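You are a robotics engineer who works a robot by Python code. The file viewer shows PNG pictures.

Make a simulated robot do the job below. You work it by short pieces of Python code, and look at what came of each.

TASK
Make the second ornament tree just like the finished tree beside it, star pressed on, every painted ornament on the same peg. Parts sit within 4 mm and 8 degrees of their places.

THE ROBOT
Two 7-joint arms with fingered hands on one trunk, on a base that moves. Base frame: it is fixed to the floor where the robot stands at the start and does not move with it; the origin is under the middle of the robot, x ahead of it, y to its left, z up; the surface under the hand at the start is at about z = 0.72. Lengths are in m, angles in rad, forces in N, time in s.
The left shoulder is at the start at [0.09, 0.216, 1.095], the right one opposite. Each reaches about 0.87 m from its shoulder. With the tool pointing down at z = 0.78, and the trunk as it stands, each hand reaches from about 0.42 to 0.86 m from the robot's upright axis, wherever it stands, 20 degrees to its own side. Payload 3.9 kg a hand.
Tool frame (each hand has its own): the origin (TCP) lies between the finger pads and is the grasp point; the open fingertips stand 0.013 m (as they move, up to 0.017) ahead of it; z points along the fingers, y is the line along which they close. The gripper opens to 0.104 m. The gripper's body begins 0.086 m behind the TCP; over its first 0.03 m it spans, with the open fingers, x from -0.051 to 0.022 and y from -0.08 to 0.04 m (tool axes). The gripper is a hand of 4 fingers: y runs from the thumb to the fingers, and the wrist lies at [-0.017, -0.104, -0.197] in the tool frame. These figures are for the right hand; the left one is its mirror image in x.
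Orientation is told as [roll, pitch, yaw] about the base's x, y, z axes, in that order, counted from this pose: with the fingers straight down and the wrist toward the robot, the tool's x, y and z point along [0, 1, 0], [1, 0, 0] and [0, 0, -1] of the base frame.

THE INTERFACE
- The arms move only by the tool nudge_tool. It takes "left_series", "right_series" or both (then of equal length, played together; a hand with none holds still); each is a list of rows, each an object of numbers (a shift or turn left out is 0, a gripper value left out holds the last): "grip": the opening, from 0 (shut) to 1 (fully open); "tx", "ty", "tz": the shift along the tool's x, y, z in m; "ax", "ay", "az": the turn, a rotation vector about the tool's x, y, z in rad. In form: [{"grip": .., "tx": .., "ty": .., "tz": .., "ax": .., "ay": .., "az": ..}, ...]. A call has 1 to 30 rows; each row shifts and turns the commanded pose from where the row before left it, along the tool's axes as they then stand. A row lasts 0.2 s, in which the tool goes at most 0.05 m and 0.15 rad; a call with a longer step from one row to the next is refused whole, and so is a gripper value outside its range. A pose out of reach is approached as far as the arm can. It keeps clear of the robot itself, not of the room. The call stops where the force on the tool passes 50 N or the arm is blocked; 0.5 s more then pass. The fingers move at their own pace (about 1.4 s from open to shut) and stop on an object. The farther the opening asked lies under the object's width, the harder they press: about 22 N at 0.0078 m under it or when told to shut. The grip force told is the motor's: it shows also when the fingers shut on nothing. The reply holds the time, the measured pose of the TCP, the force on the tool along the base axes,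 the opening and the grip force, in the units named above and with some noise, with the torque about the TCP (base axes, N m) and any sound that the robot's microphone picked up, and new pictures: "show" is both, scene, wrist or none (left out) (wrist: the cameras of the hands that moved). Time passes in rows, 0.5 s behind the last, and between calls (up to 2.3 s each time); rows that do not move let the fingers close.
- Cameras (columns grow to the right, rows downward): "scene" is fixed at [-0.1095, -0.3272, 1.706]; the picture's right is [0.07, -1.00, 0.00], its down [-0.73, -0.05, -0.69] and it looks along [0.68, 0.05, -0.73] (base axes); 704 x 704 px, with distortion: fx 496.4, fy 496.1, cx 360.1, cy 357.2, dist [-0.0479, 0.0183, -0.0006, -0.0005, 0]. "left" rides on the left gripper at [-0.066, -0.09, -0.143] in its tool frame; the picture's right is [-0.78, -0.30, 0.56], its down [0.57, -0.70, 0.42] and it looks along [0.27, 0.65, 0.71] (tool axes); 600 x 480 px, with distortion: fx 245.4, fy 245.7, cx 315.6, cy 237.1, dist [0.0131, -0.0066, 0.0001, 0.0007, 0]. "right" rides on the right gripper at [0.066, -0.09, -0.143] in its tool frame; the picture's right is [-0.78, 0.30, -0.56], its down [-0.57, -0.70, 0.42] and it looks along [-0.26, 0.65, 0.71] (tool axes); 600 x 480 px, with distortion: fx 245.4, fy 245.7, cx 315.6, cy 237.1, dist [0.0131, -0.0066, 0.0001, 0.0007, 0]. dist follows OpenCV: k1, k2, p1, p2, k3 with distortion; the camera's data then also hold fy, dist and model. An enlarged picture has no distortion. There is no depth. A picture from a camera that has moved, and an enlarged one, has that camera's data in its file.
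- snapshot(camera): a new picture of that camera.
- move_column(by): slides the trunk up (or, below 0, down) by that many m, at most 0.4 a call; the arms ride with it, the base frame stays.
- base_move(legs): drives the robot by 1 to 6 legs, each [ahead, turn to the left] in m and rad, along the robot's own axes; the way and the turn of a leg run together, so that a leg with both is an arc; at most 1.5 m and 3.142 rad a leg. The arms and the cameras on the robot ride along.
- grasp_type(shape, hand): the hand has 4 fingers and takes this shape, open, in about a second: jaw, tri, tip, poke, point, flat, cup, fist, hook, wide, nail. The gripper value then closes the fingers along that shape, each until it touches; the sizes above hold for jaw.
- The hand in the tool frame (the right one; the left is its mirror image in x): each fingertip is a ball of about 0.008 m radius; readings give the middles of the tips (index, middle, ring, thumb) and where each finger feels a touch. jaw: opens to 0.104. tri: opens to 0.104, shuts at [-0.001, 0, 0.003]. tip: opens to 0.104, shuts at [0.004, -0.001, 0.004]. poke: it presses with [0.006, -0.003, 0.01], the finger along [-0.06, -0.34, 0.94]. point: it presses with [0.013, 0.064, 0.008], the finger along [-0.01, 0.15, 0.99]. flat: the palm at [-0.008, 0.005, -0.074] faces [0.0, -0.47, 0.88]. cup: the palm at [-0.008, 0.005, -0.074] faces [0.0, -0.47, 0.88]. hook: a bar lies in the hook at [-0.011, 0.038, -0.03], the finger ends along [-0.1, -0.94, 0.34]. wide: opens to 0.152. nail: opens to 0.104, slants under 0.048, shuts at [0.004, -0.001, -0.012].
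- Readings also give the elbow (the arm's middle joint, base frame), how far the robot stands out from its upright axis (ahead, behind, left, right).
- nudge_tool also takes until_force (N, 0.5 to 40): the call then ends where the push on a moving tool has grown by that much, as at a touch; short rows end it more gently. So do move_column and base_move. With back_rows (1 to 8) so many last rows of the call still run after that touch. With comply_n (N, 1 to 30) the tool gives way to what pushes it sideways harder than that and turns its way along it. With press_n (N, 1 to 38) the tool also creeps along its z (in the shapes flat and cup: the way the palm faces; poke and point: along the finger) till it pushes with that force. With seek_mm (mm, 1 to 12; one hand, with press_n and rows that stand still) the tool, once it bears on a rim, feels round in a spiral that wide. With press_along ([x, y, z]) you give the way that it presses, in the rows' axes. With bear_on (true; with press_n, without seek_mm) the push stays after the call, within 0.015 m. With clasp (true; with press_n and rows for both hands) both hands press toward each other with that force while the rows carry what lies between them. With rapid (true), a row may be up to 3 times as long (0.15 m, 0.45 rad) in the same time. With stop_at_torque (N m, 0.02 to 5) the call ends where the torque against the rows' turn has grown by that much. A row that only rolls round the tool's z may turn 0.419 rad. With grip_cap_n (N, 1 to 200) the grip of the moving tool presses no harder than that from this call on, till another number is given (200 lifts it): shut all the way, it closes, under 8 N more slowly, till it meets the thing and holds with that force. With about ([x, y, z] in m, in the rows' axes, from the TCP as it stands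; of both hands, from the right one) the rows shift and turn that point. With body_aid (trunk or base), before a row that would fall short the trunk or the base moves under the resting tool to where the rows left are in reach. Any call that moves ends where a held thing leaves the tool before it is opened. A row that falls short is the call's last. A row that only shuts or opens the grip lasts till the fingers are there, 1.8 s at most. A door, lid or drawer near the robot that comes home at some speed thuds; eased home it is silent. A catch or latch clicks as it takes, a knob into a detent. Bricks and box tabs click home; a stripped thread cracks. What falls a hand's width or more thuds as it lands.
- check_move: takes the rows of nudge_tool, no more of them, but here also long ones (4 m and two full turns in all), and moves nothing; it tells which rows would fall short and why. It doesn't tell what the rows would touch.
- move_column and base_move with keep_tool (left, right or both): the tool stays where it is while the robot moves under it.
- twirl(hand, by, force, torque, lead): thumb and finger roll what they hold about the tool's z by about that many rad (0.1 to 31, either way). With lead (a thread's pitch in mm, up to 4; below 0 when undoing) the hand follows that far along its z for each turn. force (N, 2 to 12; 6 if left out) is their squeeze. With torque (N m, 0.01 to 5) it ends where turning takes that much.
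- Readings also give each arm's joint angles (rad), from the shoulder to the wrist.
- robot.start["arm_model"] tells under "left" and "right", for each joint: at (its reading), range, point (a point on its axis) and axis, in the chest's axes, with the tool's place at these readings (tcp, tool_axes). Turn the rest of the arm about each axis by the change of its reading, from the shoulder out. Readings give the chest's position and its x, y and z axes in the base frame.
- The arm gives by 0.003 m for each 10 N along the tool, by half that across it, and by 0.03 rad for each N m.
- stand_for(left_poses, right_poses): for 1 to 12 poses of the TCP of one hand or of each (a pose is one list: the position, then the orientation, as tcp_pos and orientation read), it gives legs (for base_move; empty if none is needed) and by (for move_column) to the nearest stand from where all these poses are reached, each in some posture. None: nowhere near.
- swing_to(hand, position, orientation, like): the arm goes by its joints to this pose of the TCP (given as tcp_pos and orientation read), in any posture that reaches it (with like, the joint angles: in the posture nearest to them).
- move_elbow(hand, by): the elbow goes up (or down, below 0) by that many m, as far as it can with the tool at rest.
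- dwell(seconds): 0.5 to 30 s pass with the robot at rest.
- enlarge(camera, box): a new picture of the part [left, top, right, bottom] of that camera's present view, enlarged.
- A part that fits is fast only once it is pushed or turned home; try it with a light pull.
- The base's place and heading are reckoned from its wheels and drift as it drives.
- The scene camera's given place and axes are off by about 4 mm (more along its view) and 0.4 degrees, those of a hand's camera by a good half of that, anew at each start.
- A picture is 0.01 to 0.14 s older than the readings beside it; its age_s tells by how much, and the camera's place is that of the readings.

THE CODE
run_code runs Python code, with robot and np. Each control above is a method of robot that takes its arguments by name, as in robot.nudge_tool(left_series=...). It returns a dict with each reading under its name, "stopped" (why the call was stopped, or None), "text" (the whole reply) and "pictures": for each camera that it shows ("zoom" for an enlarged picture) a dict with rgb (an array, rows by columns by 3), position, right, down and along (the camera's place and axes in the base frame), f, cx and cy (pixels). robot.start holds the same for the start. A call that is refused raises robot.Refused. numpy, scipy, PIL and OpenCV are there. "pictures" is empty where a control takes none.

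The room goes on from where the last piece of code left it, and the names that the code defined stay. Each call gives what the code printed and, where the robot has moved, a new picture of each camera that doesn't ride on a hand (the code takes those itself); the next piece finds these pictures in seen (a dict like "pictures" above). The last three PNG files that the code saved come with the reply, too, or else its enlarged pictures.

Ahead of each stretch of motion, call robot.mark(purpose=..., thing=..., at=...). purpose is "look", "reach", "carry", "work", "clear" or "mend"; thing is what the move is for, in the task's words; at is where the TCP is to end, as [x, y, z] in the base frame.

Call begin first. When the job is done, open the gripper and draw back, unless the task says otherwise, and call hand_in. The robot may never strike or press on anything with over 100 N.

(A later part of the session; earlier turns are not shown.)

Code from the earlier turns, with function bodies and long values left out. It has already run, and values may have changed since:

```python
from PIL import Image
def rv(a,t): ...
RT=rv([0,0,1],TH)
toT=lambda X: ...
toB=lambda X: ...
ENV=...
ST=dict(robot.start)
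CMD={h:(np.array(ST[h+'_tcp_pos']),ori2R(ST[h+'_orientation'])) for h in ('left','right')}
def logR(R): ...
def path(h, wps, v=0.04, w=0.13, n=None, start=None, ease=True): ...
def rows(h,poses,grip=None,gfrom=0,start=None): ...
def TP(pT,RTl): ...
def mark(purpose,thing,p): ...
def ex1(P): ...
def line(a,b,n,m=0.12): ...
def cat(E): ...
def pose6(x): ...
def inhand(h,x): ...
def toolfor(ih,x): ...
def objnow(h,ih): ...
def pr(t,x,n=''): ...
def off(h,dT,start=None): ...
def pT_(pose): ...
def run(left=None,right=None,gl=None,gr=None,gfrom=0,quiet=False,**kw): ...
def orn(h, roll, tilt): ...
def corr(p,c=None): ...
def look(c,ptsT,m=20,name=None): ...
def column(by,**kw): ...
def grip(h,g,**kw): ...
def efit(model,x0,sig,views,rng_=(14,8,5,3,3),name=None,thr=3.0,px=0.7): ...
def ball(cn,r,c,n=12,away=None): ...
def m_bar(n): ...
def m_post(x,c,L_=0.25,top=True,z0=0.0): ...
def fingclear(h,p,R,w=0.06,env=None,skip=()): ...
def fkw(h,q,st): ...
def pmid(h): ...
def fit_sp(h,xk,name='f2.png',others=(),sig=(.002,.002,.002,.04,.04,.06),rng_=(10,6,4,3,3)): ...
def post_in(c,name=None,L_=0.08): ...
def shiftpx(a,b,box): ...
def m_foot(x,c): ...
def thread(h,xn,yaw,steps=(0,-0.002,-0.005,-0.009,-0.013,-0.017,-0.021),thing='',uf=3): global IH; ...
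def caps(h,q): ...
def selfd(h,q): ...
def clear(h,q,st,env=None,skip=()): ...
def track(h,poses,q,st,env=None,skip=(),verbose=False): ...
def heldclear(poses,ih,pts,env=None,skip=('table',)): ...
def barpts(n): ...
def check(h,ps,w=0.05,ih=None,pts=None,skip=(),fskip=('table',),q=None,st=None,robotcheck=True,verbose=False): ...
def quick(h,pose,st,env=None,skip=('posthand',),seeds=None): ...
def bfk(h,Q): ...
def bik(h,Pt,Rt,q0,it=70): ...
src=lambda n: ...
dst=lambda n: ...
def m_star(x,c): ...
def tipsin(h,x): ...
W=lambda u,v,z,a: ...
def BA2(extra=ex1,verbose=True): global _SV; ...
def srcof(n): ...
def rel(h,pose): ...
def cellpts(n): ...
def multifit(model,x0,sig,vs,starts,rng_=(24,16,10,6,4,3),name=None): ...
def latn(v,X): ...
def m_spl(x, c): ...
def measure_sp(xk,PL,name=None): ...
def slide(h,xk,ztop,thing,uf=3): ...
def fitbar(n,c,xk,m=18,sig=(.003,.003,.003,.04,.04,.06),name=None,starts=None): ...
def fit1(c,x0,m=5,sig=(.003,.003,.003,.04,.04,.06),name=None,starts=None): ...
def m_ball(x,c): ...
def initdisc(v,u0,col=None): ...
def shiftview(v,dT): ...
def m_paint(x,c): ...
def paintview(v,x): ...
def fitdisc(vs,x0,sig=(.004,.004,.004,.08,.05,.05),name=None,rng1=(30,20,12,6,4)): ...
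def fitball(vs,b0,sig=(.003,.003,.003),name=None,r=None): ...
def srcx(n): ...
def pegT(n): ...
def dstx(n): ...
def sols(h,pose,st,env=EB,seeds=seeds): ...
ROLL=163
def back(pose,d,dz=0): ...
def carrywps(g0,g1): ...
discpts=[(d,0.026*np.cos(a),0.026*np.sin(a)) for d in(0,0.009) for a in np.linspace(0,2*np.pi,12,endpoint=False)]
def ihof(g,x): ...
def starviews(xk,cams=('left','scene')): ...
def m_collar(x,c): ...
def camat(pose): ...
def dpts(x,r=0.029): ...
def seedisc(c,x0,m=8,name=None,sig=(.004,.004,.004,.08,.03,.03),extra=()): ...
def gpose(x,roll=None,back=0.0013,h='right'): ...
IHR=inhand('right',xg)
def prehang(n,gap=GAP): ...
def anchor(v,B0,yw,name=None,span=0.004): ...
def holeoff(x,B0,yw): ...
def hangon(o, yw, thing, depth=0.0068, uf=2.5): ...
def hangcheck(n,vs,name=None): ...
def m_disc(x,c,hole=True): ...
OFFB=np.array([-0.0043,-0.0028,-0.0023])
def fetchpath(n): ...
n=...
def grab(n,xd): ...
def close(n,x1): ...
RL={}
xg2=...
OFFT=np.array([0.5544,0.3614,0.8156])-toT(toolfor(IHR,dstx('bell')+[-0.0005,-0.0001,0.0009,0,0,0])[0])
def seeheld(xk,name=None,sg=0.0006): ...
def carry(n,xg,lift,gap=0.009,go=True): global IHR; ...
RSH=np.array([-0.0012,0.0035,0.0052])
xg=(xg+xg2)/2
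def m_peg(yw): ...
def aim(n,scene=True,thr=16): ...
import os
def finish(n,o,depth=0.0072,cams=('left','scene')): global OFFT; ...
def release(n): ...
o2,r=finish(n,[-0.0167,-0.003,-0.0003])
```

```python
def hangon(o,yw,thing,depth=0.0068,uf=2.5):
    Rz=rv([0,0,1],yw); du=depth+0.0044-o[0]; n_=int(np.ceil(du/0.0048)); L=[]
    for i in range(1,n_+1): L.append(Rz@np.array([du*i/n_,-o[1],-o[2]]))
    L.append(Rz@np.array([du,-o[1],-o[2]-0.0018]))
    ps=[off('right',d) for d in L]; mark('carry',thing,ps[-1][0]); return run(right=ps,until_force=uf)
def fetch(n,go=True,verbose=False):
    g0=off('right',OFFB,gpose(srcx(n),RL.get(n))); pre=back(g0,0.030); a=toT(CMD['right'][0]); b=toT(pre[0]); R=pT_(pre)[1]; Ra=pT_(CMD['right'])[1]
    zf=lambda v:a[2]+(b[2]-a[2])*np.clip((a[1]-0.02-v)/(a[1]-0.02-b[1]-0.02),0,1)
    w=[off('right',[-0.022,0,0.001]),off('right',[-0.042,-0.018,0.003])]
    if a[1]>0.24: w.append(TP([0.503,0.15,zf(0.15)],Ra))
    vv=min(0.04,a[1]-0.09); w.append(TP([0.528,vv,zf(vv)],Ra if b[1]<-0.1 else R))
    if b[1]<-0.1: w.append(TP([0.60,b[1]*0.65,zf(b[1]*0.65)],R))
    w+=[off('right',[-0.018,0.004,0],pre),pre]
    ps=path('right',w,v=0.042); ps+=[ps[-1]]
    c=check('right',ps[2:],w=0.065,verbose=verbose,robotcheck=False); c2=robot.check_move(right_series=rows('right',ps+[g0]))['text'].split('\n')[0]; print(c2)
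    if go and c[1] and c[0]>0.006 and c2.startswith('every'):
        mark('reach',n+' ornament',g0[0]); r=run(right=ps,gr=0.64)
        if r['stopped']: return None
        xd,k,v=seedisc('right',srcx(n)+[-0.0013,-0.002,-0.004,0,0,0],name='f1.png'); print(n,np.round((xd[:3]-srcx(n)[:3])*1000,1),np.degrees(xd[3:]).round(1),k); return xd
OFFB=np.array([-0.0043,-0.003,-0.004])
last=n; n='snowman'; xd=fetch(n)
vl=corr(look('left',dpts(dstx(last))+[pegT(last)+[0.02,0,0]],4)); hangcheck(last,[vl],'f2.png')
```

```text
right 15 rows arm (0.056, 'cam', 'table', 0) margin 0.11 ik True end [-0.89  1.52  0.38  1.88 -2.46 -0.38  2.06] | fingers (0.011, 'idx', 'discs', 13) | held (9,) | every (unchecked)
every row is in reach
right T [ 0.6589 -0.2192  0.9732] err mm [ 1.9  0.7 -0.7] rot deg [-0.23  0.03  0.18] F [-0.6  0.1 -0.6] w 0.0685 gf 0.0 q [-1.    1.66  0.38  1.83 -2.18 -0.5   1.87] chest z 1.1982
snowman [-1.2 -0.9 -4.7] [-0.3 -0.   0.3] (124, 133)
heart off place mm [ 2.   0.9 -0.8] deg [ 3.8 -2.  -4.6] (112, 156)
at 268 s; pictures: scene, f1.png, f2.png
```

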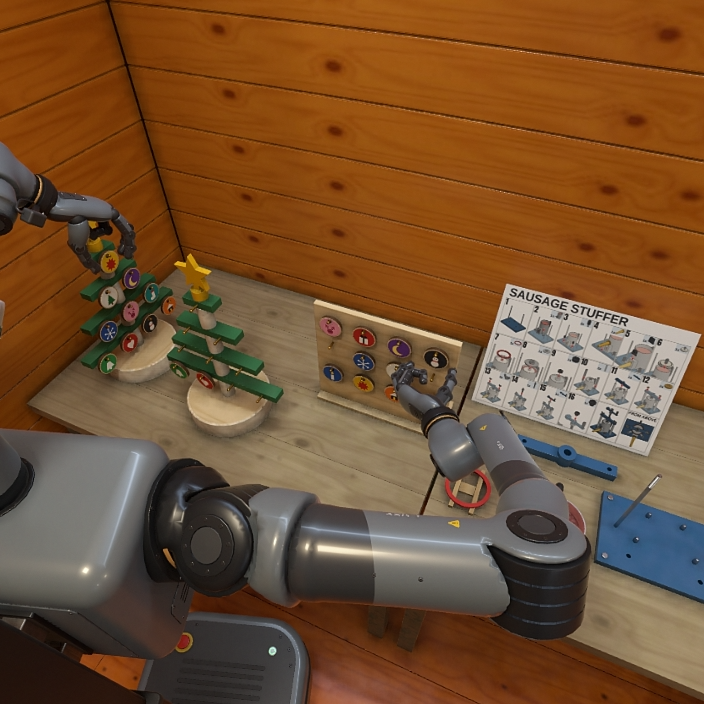

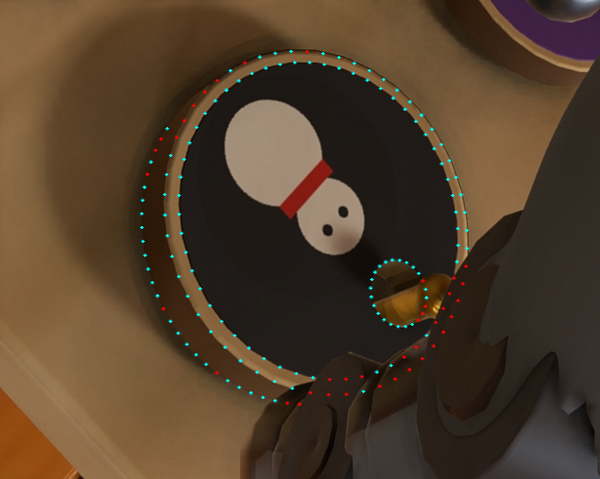

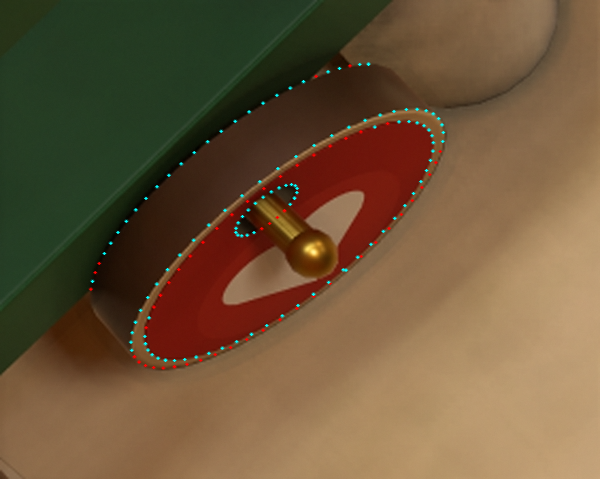

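```python
def verify(m,cams=('left','scene'),name=None):
    B0=pegT(m); ex=[B0+[0.02,0,0],B0+[0,0,0.008],B0+[0,0.01,0],B0+[0,-0.01,0]]
    vs=[corr(look(c,dpts(dstx(m))+ex,4)) for c in cams]; o,x,k=hangcheck(m,vs,name)
    ang=np.degrees(np.linalg.norm(logR(pose6(dstx(m))[1].T@pose6(x)[1]))); print('   dist %.1f mm, angle %.1f'%(np.linalg.norm(o)*1000,ang)); return o,x
verify('heart',name='f1.png'); verify('bell',name='f2.png')
```

```text
heart off place mm [1.6 0.9 0.4] deg [ 3.8 -2.1 -4.7] (251, 319)
   dist 1.9 mm, angle 6.4
bell off place mm [ 0.1 -0.9  0.5] deg [-2.  -0.2 -0.9] (249, 311)
   dist 1.0 mm, angle 2.2
at 268 s; pictures: f1.png, f2.png
```

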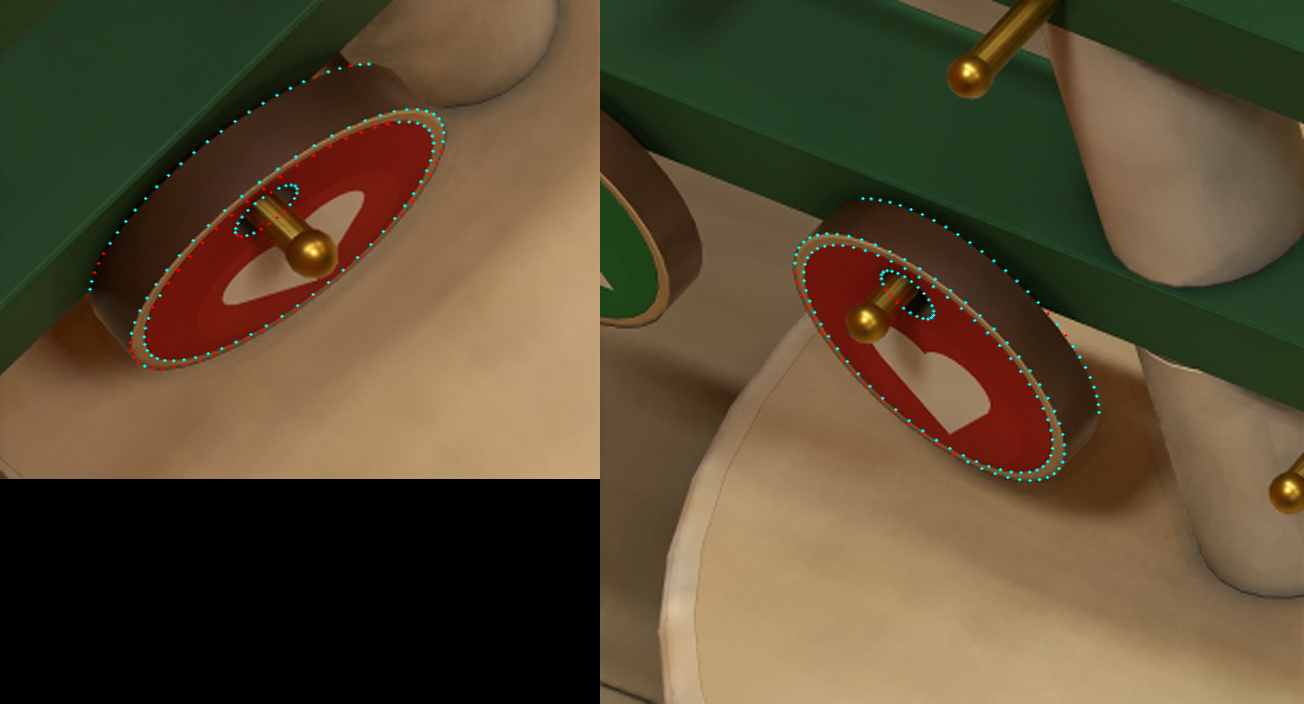

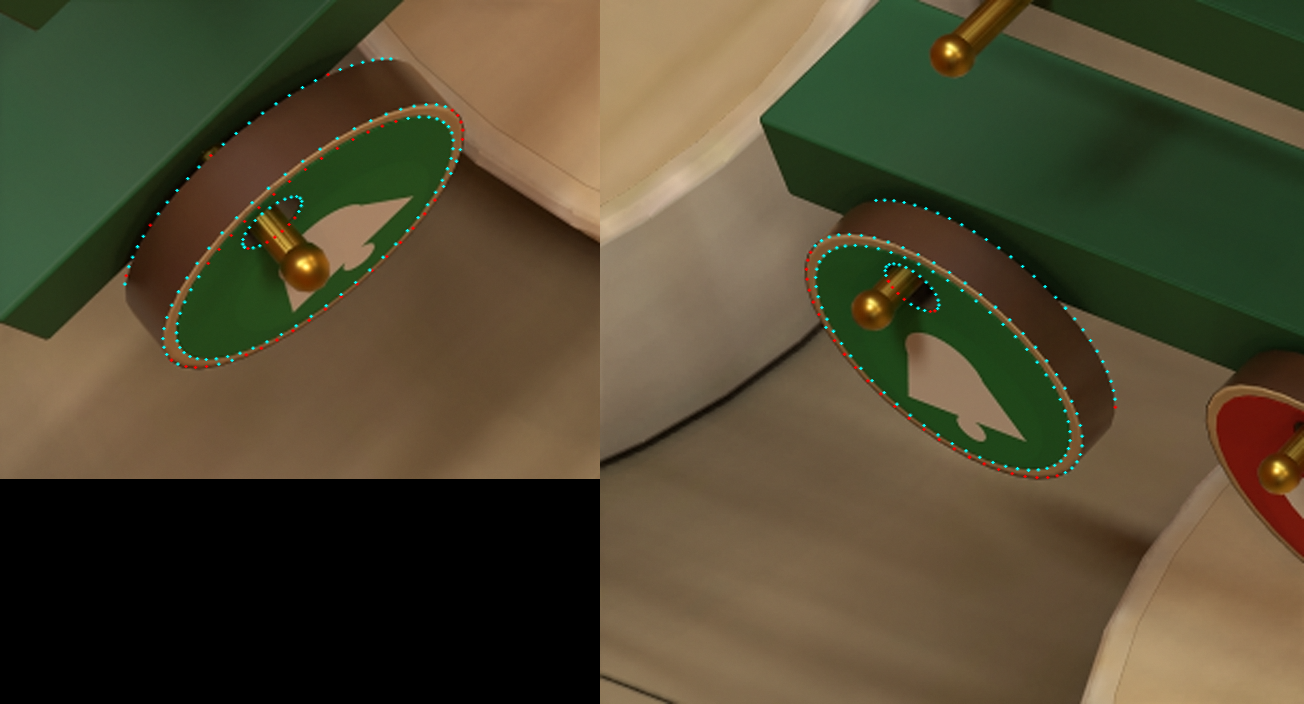

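```python
def gpose(x,roll=None,back=0.0009,h='right'):
    p,R=pose6(x); Rt=R@orn(h,roll or ROLL,0)@rv([1,0,0],np.radians(-0.9)); return p-back*R[:,0]+0.001*Rt[:,1],Rt
def take(n,xd):
    x1,tp=grab(n,xd); d_=tp[[0,1,3],0].mean(); cen=(tp[0]+tp[1])/4+tp[3]/2; print('depth',round(d_*1000,1),'centre',np.round(cen*1000,1),'F',ST['right_wrist_force'])
    corr_=np.array([np.clip(0.0024-d_,-0.0015,0.002) if abs(0.0024-d_)>0.0008 else 0,0,0])
    if np.hypot(cen[1],cen[2])>0.0035: return None,None
    if corr_[0]!=0:
        ih=None; run(right=[off('right',corr_)],gr=0.56,grip_cap_n=7)
    xg,mv=close(n,x1); return xg,mv
xg,mv=take(n,xd)
```

```text
offset [-3.1 -1.7 -4. ]
right T [ 0.6903 -0.2197  0.974 ] err mm [ 1.8 -1.   0.1] rot deg [-0.18 -0.34  0.11] F [-0.1 -0.3  0. ] w 0.0622 gf 0.1 q [-0.69  1.7   0.1   1.75 -2.17 -0.49  1.89] chest z 1.2007
disc [ 0.6912 -0.2201  0.9732] [-0.   -0.22  0.32] [] (86, 89)
[[  1.8  34.8 -19.8]
 [  3.2  40.2  -0.6]
 [  2.4 -37.5  11.3]]
depth 2.5 centre [2.5 0.  0.6] F [-0.2, -0.3, 0.0]
right T [ 0.6901 -0.2198  0.9742] err mm [ 1.5 -1.2  0.3] rot deg [-0.2  -0.33  0.09] F [-0.9  1.2 -0.4] w 0.0442 gf 7.1 q [-0.69  1.7   0.11  1.75 -2.16 -0.49  1.89] chest z 1.2007
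 tips [[0.0087, 0.0304, 0.0037], [-0.0111, 0.0307, 0.0041], [-0.0303, -0.0073, -0.0592], [-0.0003, -0.0311, 0.003]] touch [[0.0083, 0.0241, 0.0035], [-0.0094, 0.0242, 0.0036], None, [-0.0001, -0.0258, 0.0033]] None
held [ 0.6911 -0.2208  0.9735] [-0.01 -1.09  0.3 ] [] (75, 83)
[[  2.1  27.6 -16.5]
 [  2.7  33.6   2.3]
 [  2.6 -28.6  10. ]] moved [ 0.1 -0.5  0.1]
at 271 s; pictures: scene, f1.png, f2.png
```

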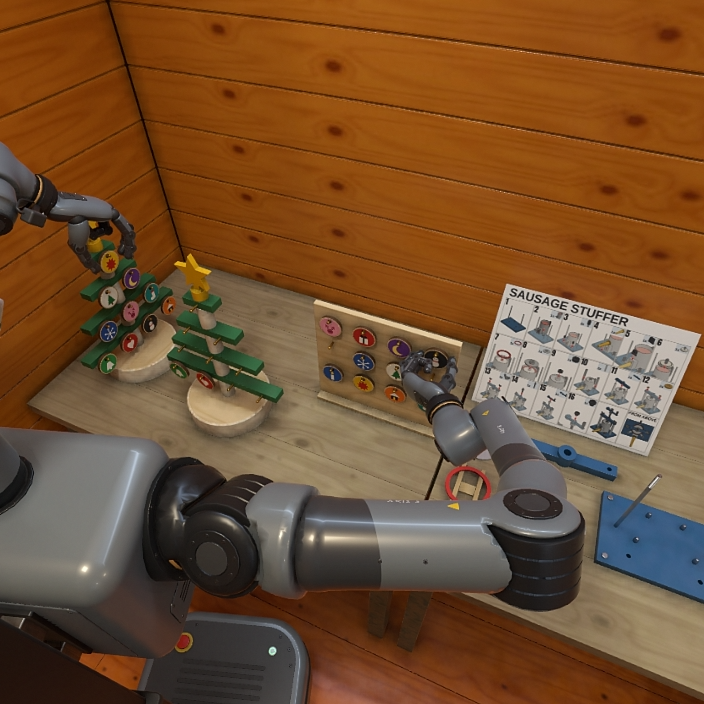

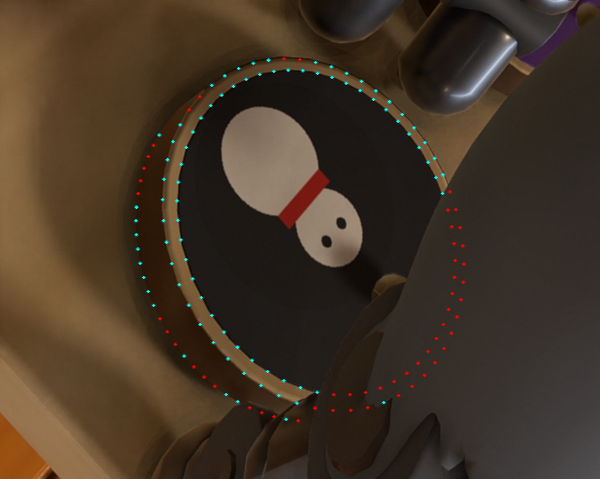

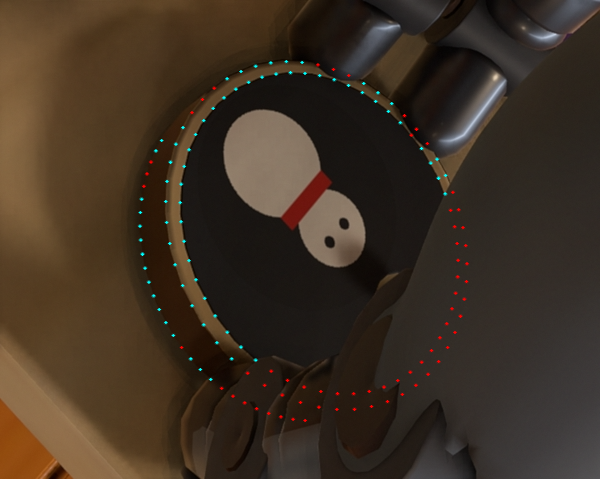

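```python
def liftof(mv): return [0,-mv[1],0.0027-np.clip(mv[2],-0.0005,0.002)]
if carry(n,xg,liftof(mv)): o,xj,xr_,V=aim(n)
```

```text
right 20 rows arm (0.039, 'palm', 'base', 19) margin 0.22 ik True end [-0.35 -0.06 -0.5   1.61 -2.14 -0.12  0.17] | fingers (0.007, 'th', 'bar4', 18) | held (0.01, 'bar4', 18) | every row is in reach
right T [0.5247 0.2037 0.8172] err mm [ 2.  -2.  -1.8] rot deg [-0.17 -0.17  0.16] F [-1.  -0.1 -0.6] w 0.0439 gf 7.3 q [-0.35 -0.08 -0.45  1.62 -2.34 -0.08  0.35] chest z 1.2026
in hand [0.5259 0.2024 0.816 ] [-0.17 -0.45 -0.74] [] (79, 91)
[1.9 2.3 2.4] 0.0439
left [0.0003 0.0006 0.    ] (27, 36)
scene [ 0.0004 -0.0015 -0.0008] (27, 35)
joint [0.5268 0.2037 0.8191] [-0.36 -0.66 -1.18] [] (205, 272)
hole-ball [-16.   -2.1  -0.8] right-only [-18.1   0.    1.3] views 2
at 275 s; pictures: scene, f2.png, f1.png
```

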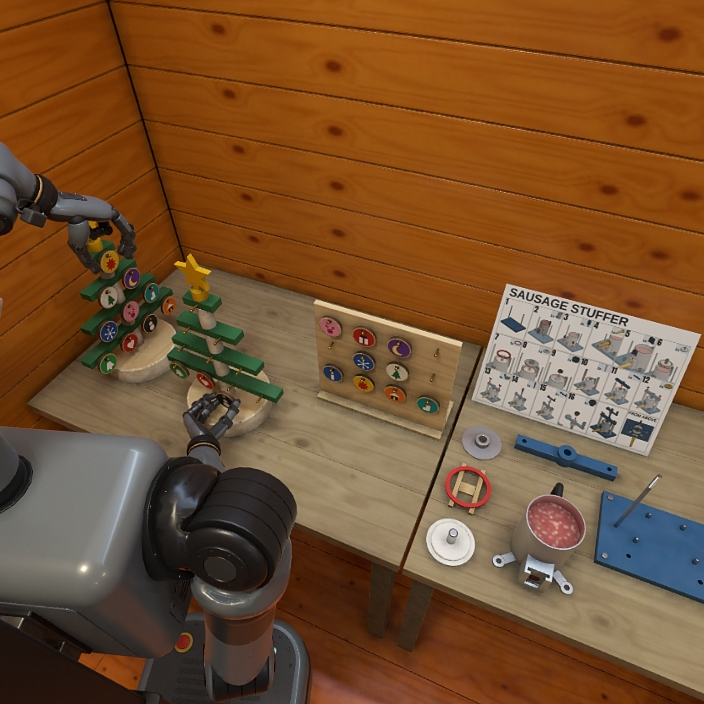

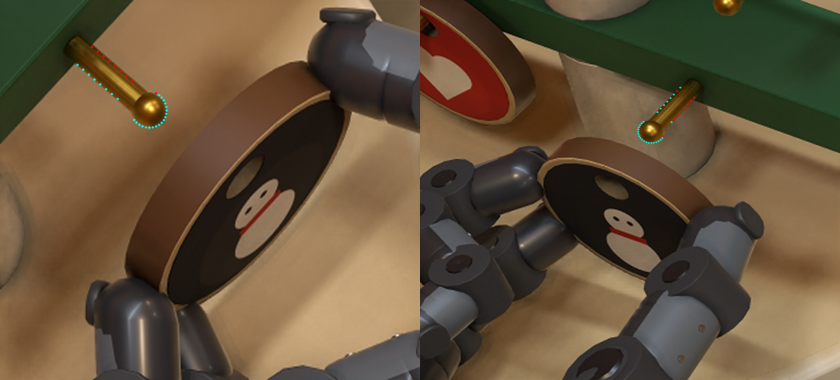

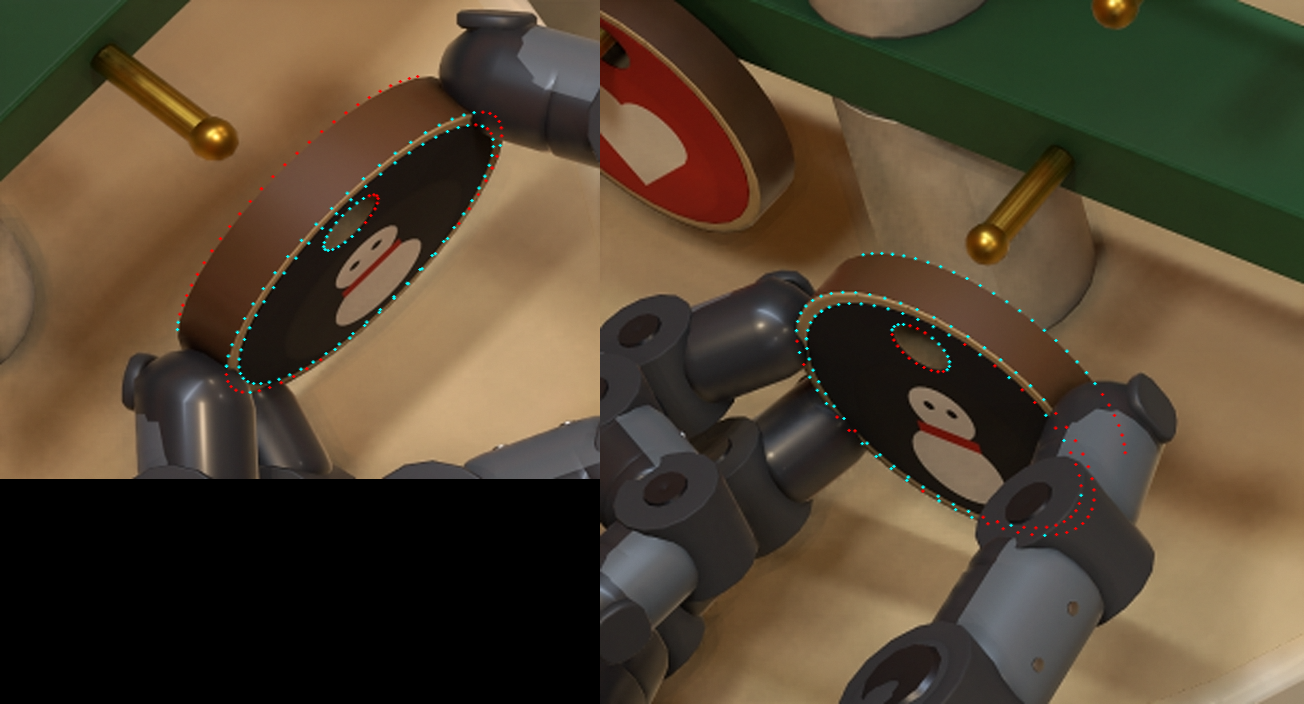

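```python
o2,r=finish(n,o,depth=0.0068); print(ST['right_wrist_force'])
if not r['stopped'] and abs(o2[0])<0.002 and abs(o2[2])<0.0025: release(n)
```

```text
right T [0.551  0.2064 0.8175] err mm [ 1.  -0.9 -0.4] rot deg [-0.08 -0.09  0.26] F [-0.4  1.  -0.4] w 0.0439 gf 7.1 q [-0.26 -0.05 -0.46  1.55 -2.06 -0.11  0.12] chest z 1.2023
snowman off place mm [-0.7 -0.2  2.8] deg [-0.6 -0.8 -0.1] (177, 260)
OFFT now [-3.   1.1 -2.5]
[0.0, 1.1, -0.4]
at 277 s; pictures: scene, f1.png
```

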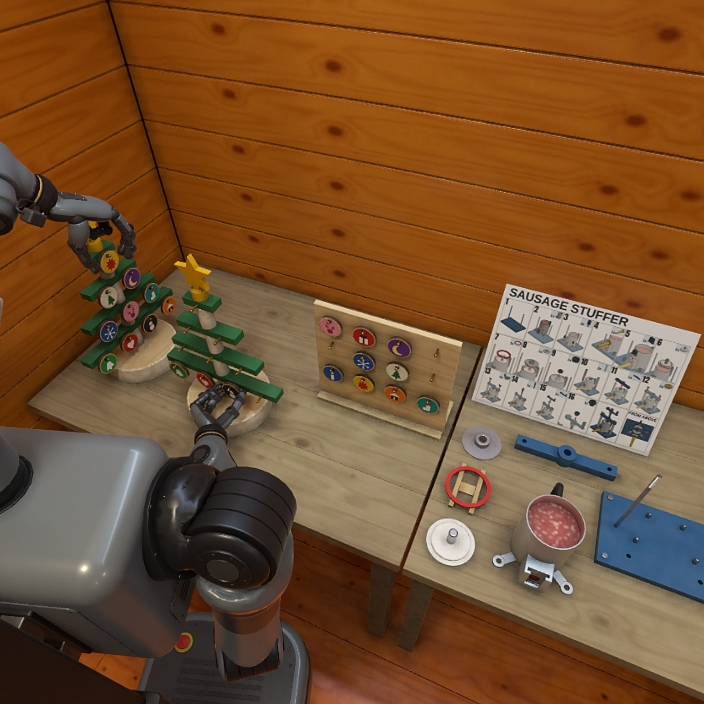

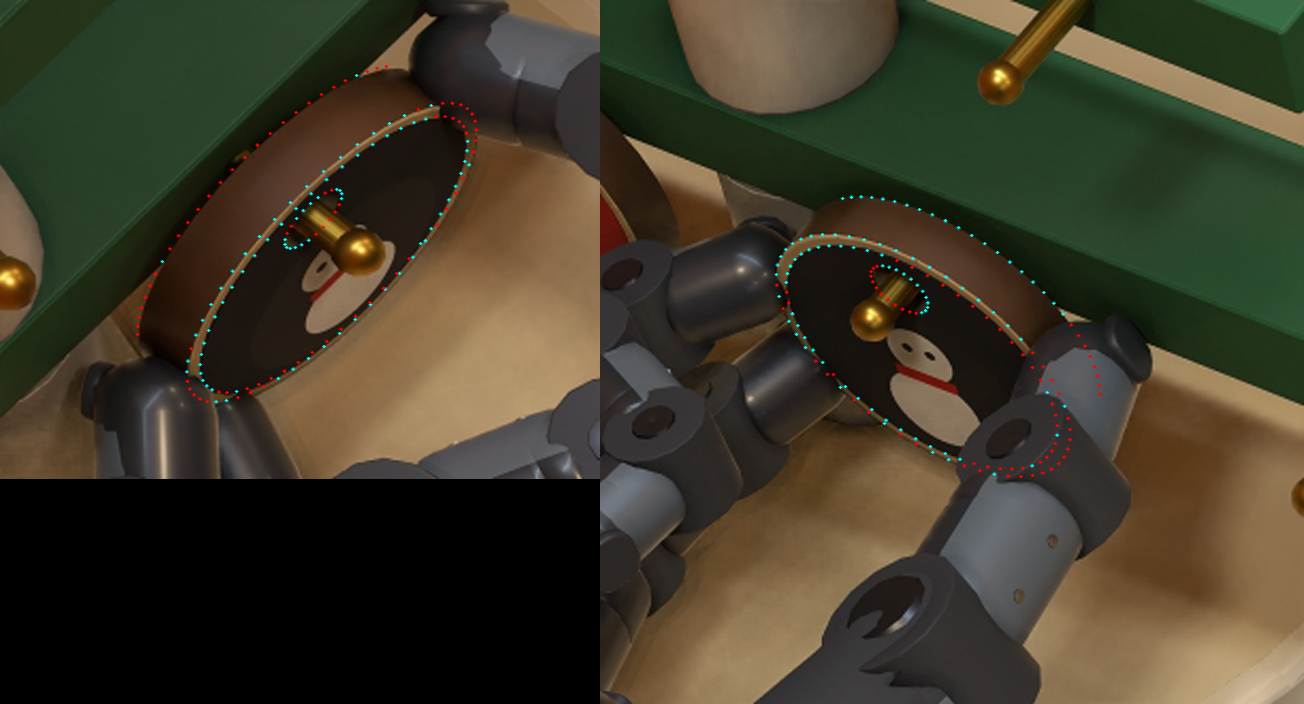

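```python
r=run(right=[off('right',[0.0003,0,-0.0018])]); release(n)
verify('snowman',name='f2.png')
last=n; n='house'; xd=fetch(n,verbose=4)
verify('snowman',name='f2.png'); verify('heart')
```

```text
right T [0.5531 0.2071 0.8147] err mm [ 2.8 -0.2 -1.4] rot deg [-0.14 -0.1   0.17] F [ 0.1 -1.4  0.3] w 0.0439 gf 7.1 q [-0.24 -0.03 -0.48  1.53 -1.99 -0.14  0.09] chest z 1.2023
right T [0.5527 0.2074 0.8148] err mm [ 2.4  0.1 -1.4] rot deg [-0.14 -0.08  0.17] F [-0.5  0.2 -0.1] w 0.0655 gf 0.1 q [-0.24 -0.03 -0.48  1.53 -2.   -0.14  0.09] chest z 1.2023
 tips [[0.0096, 0.0408, 0.0035], [-0.0111, 0.0398, 0.0041], [-0.0299, -0.0076, -0.0546], [0.0007, -0.0416, 0.0033]] touch [[0.0089, 0.0238, 0.0039], [-0.0087, 0.024, 0.0041], None, [0.0006, -0.0258, 0.0032]] None
snowman off place mm [ 0.2 -1.1  0.6] deg [-4.1 -0.7  0.3] (212, 279)
   dist 1.3 mm, angle 4.1
    0 [0.512 0.138 0.819]  [-0.37  0.25 -0.6   1.75 -1.82 -0.25  0.09] (0.041, 'cam', 'table')
    4 [ 0.552 -0.019  0.821]  [-0.35  0.9  -0.54  1.86 -1.89 -0.38  0.74] (0.041, 'cam', 'table')
    8 [ 0.643 -0.139  0.824]  [-0.13  1.3  -0.64  1.64 -2.09 -0.53  1.41] (0.043, 'cam', 'table')
right 11 rows arm (0.041, 'cam', 'table', 0) margin 0.64 ik True end [-0.09  1.3  -0.65  1.6  -2.11 -0.52  1.45] | fingers (0.008, 'th', 'discs', 9) | held (9,) | every (unchecked)
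every row is in reach
right T [ 0.6612 -0.1422  0.8224] err mm [ 3.9 -0.6 -1.1] rot deg [-0.12  0.02  0.3 ] F [ 0.1 -0.9  0.2] w 0.0666 gf 0.1 q [-0.09  1.3  -0.64  1.6  -2.13 -0.51  1.47] chest z 1.2022
house [-0.6 -2.7 -4.8] [ 0.4 -0.3  0.1] (117, 129)
snowman off place mm [ 0.1 -1.1  0.8] deg [-3.9 -0.7  0.4] (248, 301)
   dist 1.3 mm, angle 4.0
heart off place mm [1.5 1.1 0.4] deg [ 3.8 -1.9 -4.3] (255, 315)
   dist 1.9 mm, angle 6.1
at 282 s; pictures: scene, f1.png, f2.png
```

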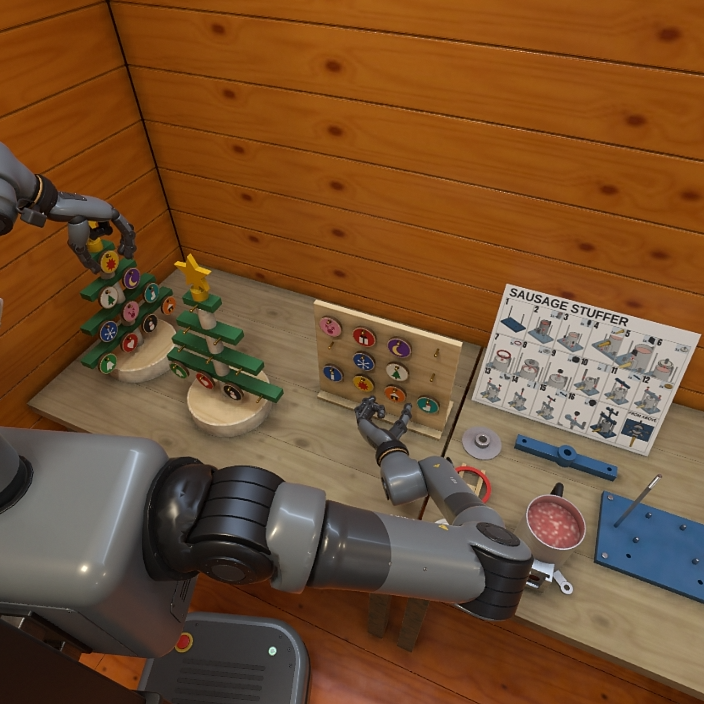

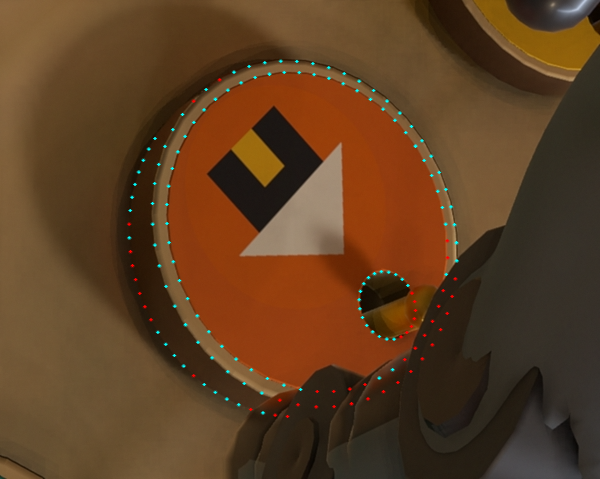

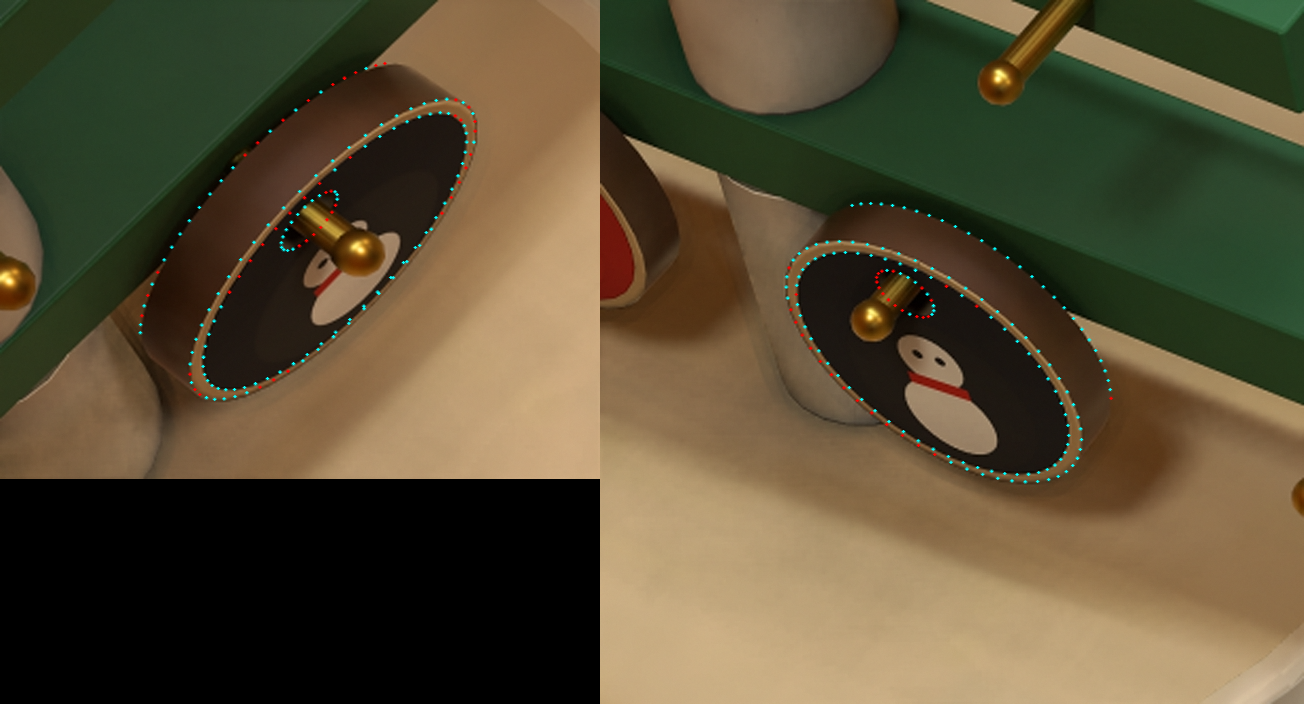

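```python
CAP=4.5
def grab(n,xd):
    xa=np.array([*xd[:3],0,np.clip(xd[4],-.004,.004),np.clip(xd[5],-.002,.008)]); gc=rel('right',gpose(xa,RL.get(n))); print('offset',np.round((toT(gc[0])-toT(gpose(srcx(n),RL.get(n))[0]))*1000,1))
    ps=path('right',[back(gc,0.015),gc],v=0.011); ps+=[ps[-1]]
    mark('reach',n+' ornament',gc[0]); r=run(right=ps,gr=0.60,grip_cap_n=CAP)
    x1,k,v=seeheld(xa,None); tp=tipsin('right',x1); pr('disc',x1,k); print(np.round(tp[[0,1,3]]*1000,1)); return x1,tp
def close(n,x1):
    ih0=inhand('right',x1)
    r=grip('right',0.0,grip_cap_n=CAP)
    xk=objnow('right',ih0); xg,k,v=seeheld(xk,'f3.png'); tp=tipsin('right',xg); pr('held',xg,k); print(np.round(tp[[0,1,3]]*1000,1),'moved',np.round((xg[:3]-xk[:3])*1000,1)); return xg,xg[:3]-xk[:3]
def take(n,xd):
    x1,tp=grab(n,xd); d_=tp[[0,1,3],0].mean(); cen=(tp[0]+tp[1])/4+tp[3]/2; print('depth',round(d_*1000,1),'centre',np.round(cen*1000,1),'F',ST['right_wrist_force'])
    du=np.clip(0.0024-d_,-0.0015,0.002) if abs(0.0024-d_)>0.0009 else 0
    if np.hypot(cen[1],cen[2])>0.0035: return None,None
    if du!=0: run(right=[off('right',[du,0,0])],gr=0.56,grip_cap_n=CAP)
    return close(n,x1)
def good(xg,mv):
    t=ST['right_touch']; return xg is not None and all(t[i] is not None for i in(0,1,3)) and 0.04<ST['right_width']<0.052 and np.linalg.norm(mv[1:])<0.003 and tipsin('right',xg)[[0,1,3],0].min()>0.0
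xg,mv=take(n,xd)
if good(xg,mv) and carry(n,xg,liftof(mv)): o,xj,xr_,V=aim(n)
```

```text
offset [-4.5 -2.3 -3.7]
right T [ 0.6905 -0.1411  0.8243] err mm [ 3.3 -0.2  0.5] rot deg [-0.07 -0.11  0.1 ] F [-0.1 -0.4 -0.5] w 0.0626 gf 0.1 q [ 0.01  1.27 -0.68  1.52 -2.16 -0.49  1.53] chest z 1.2022
disc [ 0.6926 -0.1412  0.8235] [ 0.   -0.26  0.17] [] (85, 90)
[[  1.8  34.4 -20.4]
 [  1.7  40.5   0. ]
 [  0.6 -37.3  12.7]]
depth 1.4 centre [1.2 0.1 1.3] F [-0.2, -0.4, -0.5]
right T [ 0.6916 -0.1413  0.8241] err mm [ 3.4 -0.4  0.3] rot deg [-0.09 -0.16  0.07] F [-0.8  0.4 -0.2] w 0.0567 gf 0.0 q [ 0.02  1.27 -0.68  1.52 -2.17 -0.49  1.53] chest z 1.2022
right T [ 0.6916 -0.1412  0.8244] err mm [ 3.4 -0.2  0.5] rot deg [-0.08 -0.18  0.08] F [0.5 0.5 0.2] w 0.0455 gf 4.6 q [ 0.02  1.27 -0.68  1.52 -2.17 -0.49  1.53] chest z 1.2022
 tips [[0.0098, 0.0297, 0.0041], [-0.0106, 0.0297, 0.0036], [-0.0296, -0.0064, -0.0591], [-0.0001, -0.0328, 0.0029]] touch [[0.0077, 0.0245, 0.0037], [-0.0089, 0.0239, 0.0052], None, [0.0003, -0.0256, 0.0035]] None
held [ 0.6923 -0.1418  0.8239] [ 0.01 -0.33  0.06] [] (68, 73)
[[  3.1  26.2 -17.6]
 [  2.6  32.2   1.9]
 [  2.6 -30.7  10.1]] moved [-0.3 -0.7  0.1]
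right 16 rows arm (0.037, 'cam', 'table', 14) margin 0.64 ik True end [-0.35  0.29 -0.58  1.74 -1.86 -0.25  0.17] | fingers (0.009, 'th', 'bar4', 14) | held (0.012, 'bar4', 14) | every row is in reach
right T [0.5231 0.1258 0.8163] err mm [ 1.9 -2.  -2. ] rot deg [-0.04 -0.25  0.49] F [ 0.3  0.3 -0.2] w 0.0452 gf 4.8 q [-0.35  0.28 -0.55  1.74 -1.93 -0.22  0.23] chest z 1.202
in hand [0.5234 0.1247 0.8159] [-0.04 -1.04 -0.14] [] (79, 87)
[2.6 3.2 2.6] 0.0452
left [ 0.001  -0.0002  0.0004] (27, 36)
scene [ 0.0012 -0.0024 -0.0006] (29, 34)
joint [0.5257 0.125  0.8193] [ 0.18 -1.09 -0.62] [] (187, 268)
hole-ball [-15.7  -2.1  -0.6] right-only [-19.2   1.1   1.3] views 2
at 289 s; pictures: scene, f3.png, f2.png, f1.png
```

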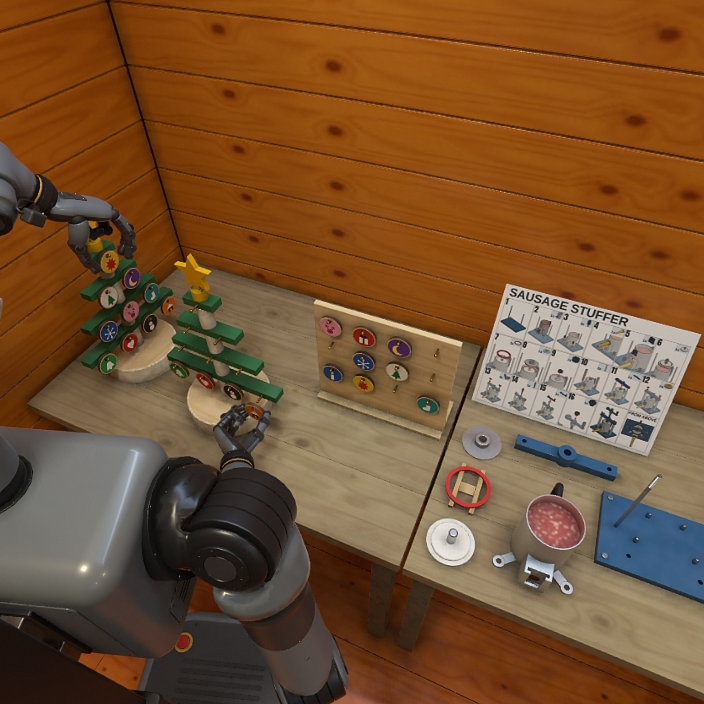

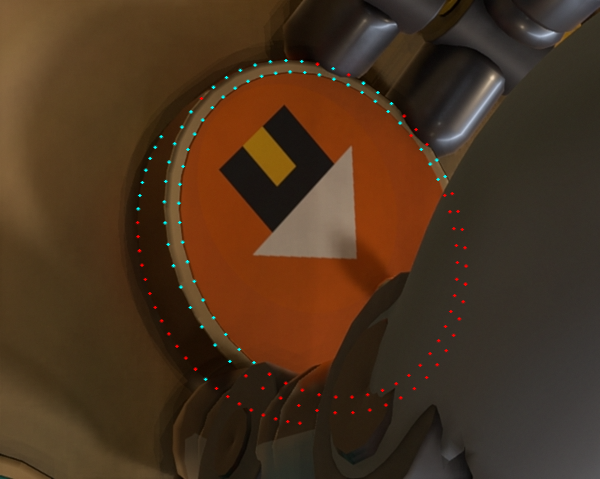

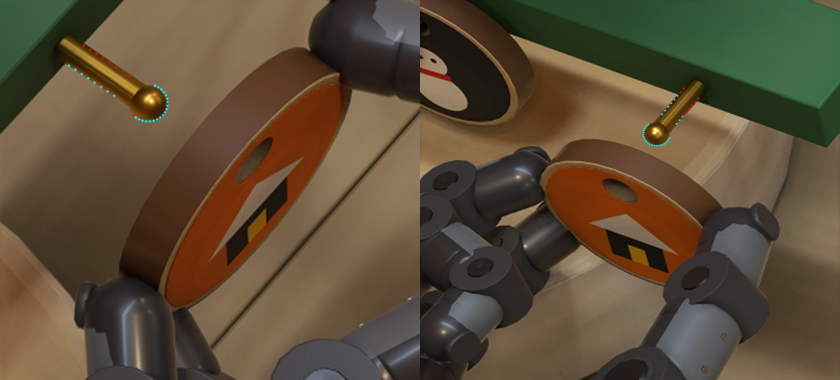

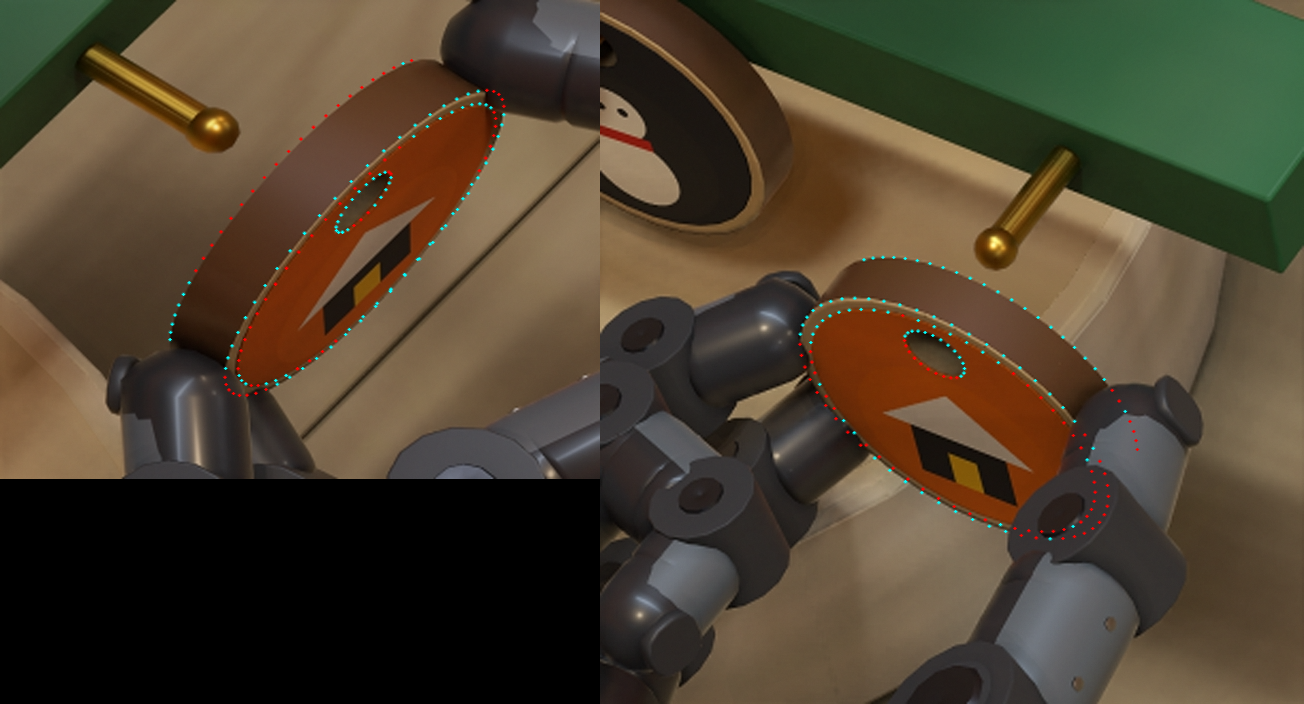

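```python
def hangon(o,yw,thing,depth=0.0068,uf=2.5):
    Rz=rv([0,0,1],yw); du=depth+0.0044-o[0]; n_=int(np.ceil(du/0.0048)); L=[]
    for i in range(1,n_+1): L.append(Rz@np.array([du*i/n_,-o[1],-o[2]-(0.001 if i==n_ else 0)]))
    L.append(Rz@np.array([du,-o[1],-o[2]-0.0023]))
    ps=[off('right',d) for d in L]; mark('carry',thing,ps[-1][0]); return run(right=ps,until_force=uf)
def settle(n,o2,r):
    if abs(o2[0])>0.0028 or abs(o2[1])>0.0025 or abs(o2[2])>0.005: print('NOT RELEASED'); return False
    if o2[2]>0.0019 or abs(o2[0]+0.0005)>0.0013 or abs(o2[1])>0.0013:
        run(right=[off('right',[-(o2[0]+0.0005)*0.8,-o2[1]*0.8,-max(0,o2[2]-0.001)])])
    release(n); return True
o2,r=finish(n,o,depth=0.0068); print(ST['right_wrist_force'])
if settle(n,o2,r):
    last=n; n='flake'; xd=fetch(n); verify(last,name='f2.png')
```

```text
right T [0.5506 0.1285 0.8156] err mm [ 2.6 -0.9 -1. ] rot deg [-0.09 -0.17  0.5 ] F [-0.1  0.1  0.2] w 0.0457 gf 4.3 q [-0.29  0.27 -0.52  1.69 -1.91 -0.19  0.23] chest z 1.202
house off place mm [-1.1  1.   2.4] deg [-0.2  0.6  1. ] (194, 280)
OFFT now [-3.4  1.2 -3.2]
[-0.1, 0.1, 0.2]
right T [0.5504 0.1272 0.8142] err mm [ 1.9 -1.3 -1. ] rot deg [-0.13 -0.31  0.47] F [-0.1  0.5 -0.3] w 0.0457 gf 4.6 q [-0.28  0.27 -0.52  1.69 -1.91 -0.19  0.24] chest z 1.202
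right T [0.5504 0.1273 0.8141] err mm [ 1.9 -1.3 -1.1] rot deg [-0.11 -0.27  0.47] F [0.4 0.3 0.5] w 0.0663 gf 0.1 q [-0.28  0.27 -0.52  1.69 -1.91 -0.19  0.24] chest z 1.202
 tips [[0.01, 0.0402, 0.0037], [-0.0115, 0.0387, 0.0048], [-0.0302, -0.0076, -0.055], [-0.0004, -0.0414, 0.0029]] touch [[0.0078, 0.0239, 0.0043], [-0.0092, 0.0241, 0.0043], None, [0.0001, -0.0272, 0.0026]] None
right 8 rows arm (0.058, 'cam', 'table', 0) margin 0.51 ik True end [-0.19  1.16 -0.39  1.84 -1.83 -0.23  1.02] | fingers (0.008, 'th', 'discs', 6) | held (9,) | every (unchecked)
every row is in reach
right T [ 0.6591 -0.0656  0.9006] err mm [ 1.7 -2.3  1.9] rot deg [-0.08  0.12  0.  ] F [-0.3 -0.   0. ] w 0.0673 gf 0.1 q [-0.18  1.17 -0.39  1.84 -1.81 -0.23  1.02] chest z 1.2015
flake [-1.9 -2.5 -3.8] [ 0.1 -0.1  0.1] (133, 145)
house off place mm [ 0.1 -0.7  0.8] deg [-1.4 -0.9  1.1] (265, 317)
   dist 1.1 mm, angle 2.0
at 294 s; pictures: scene, f1.png, f2.png
```

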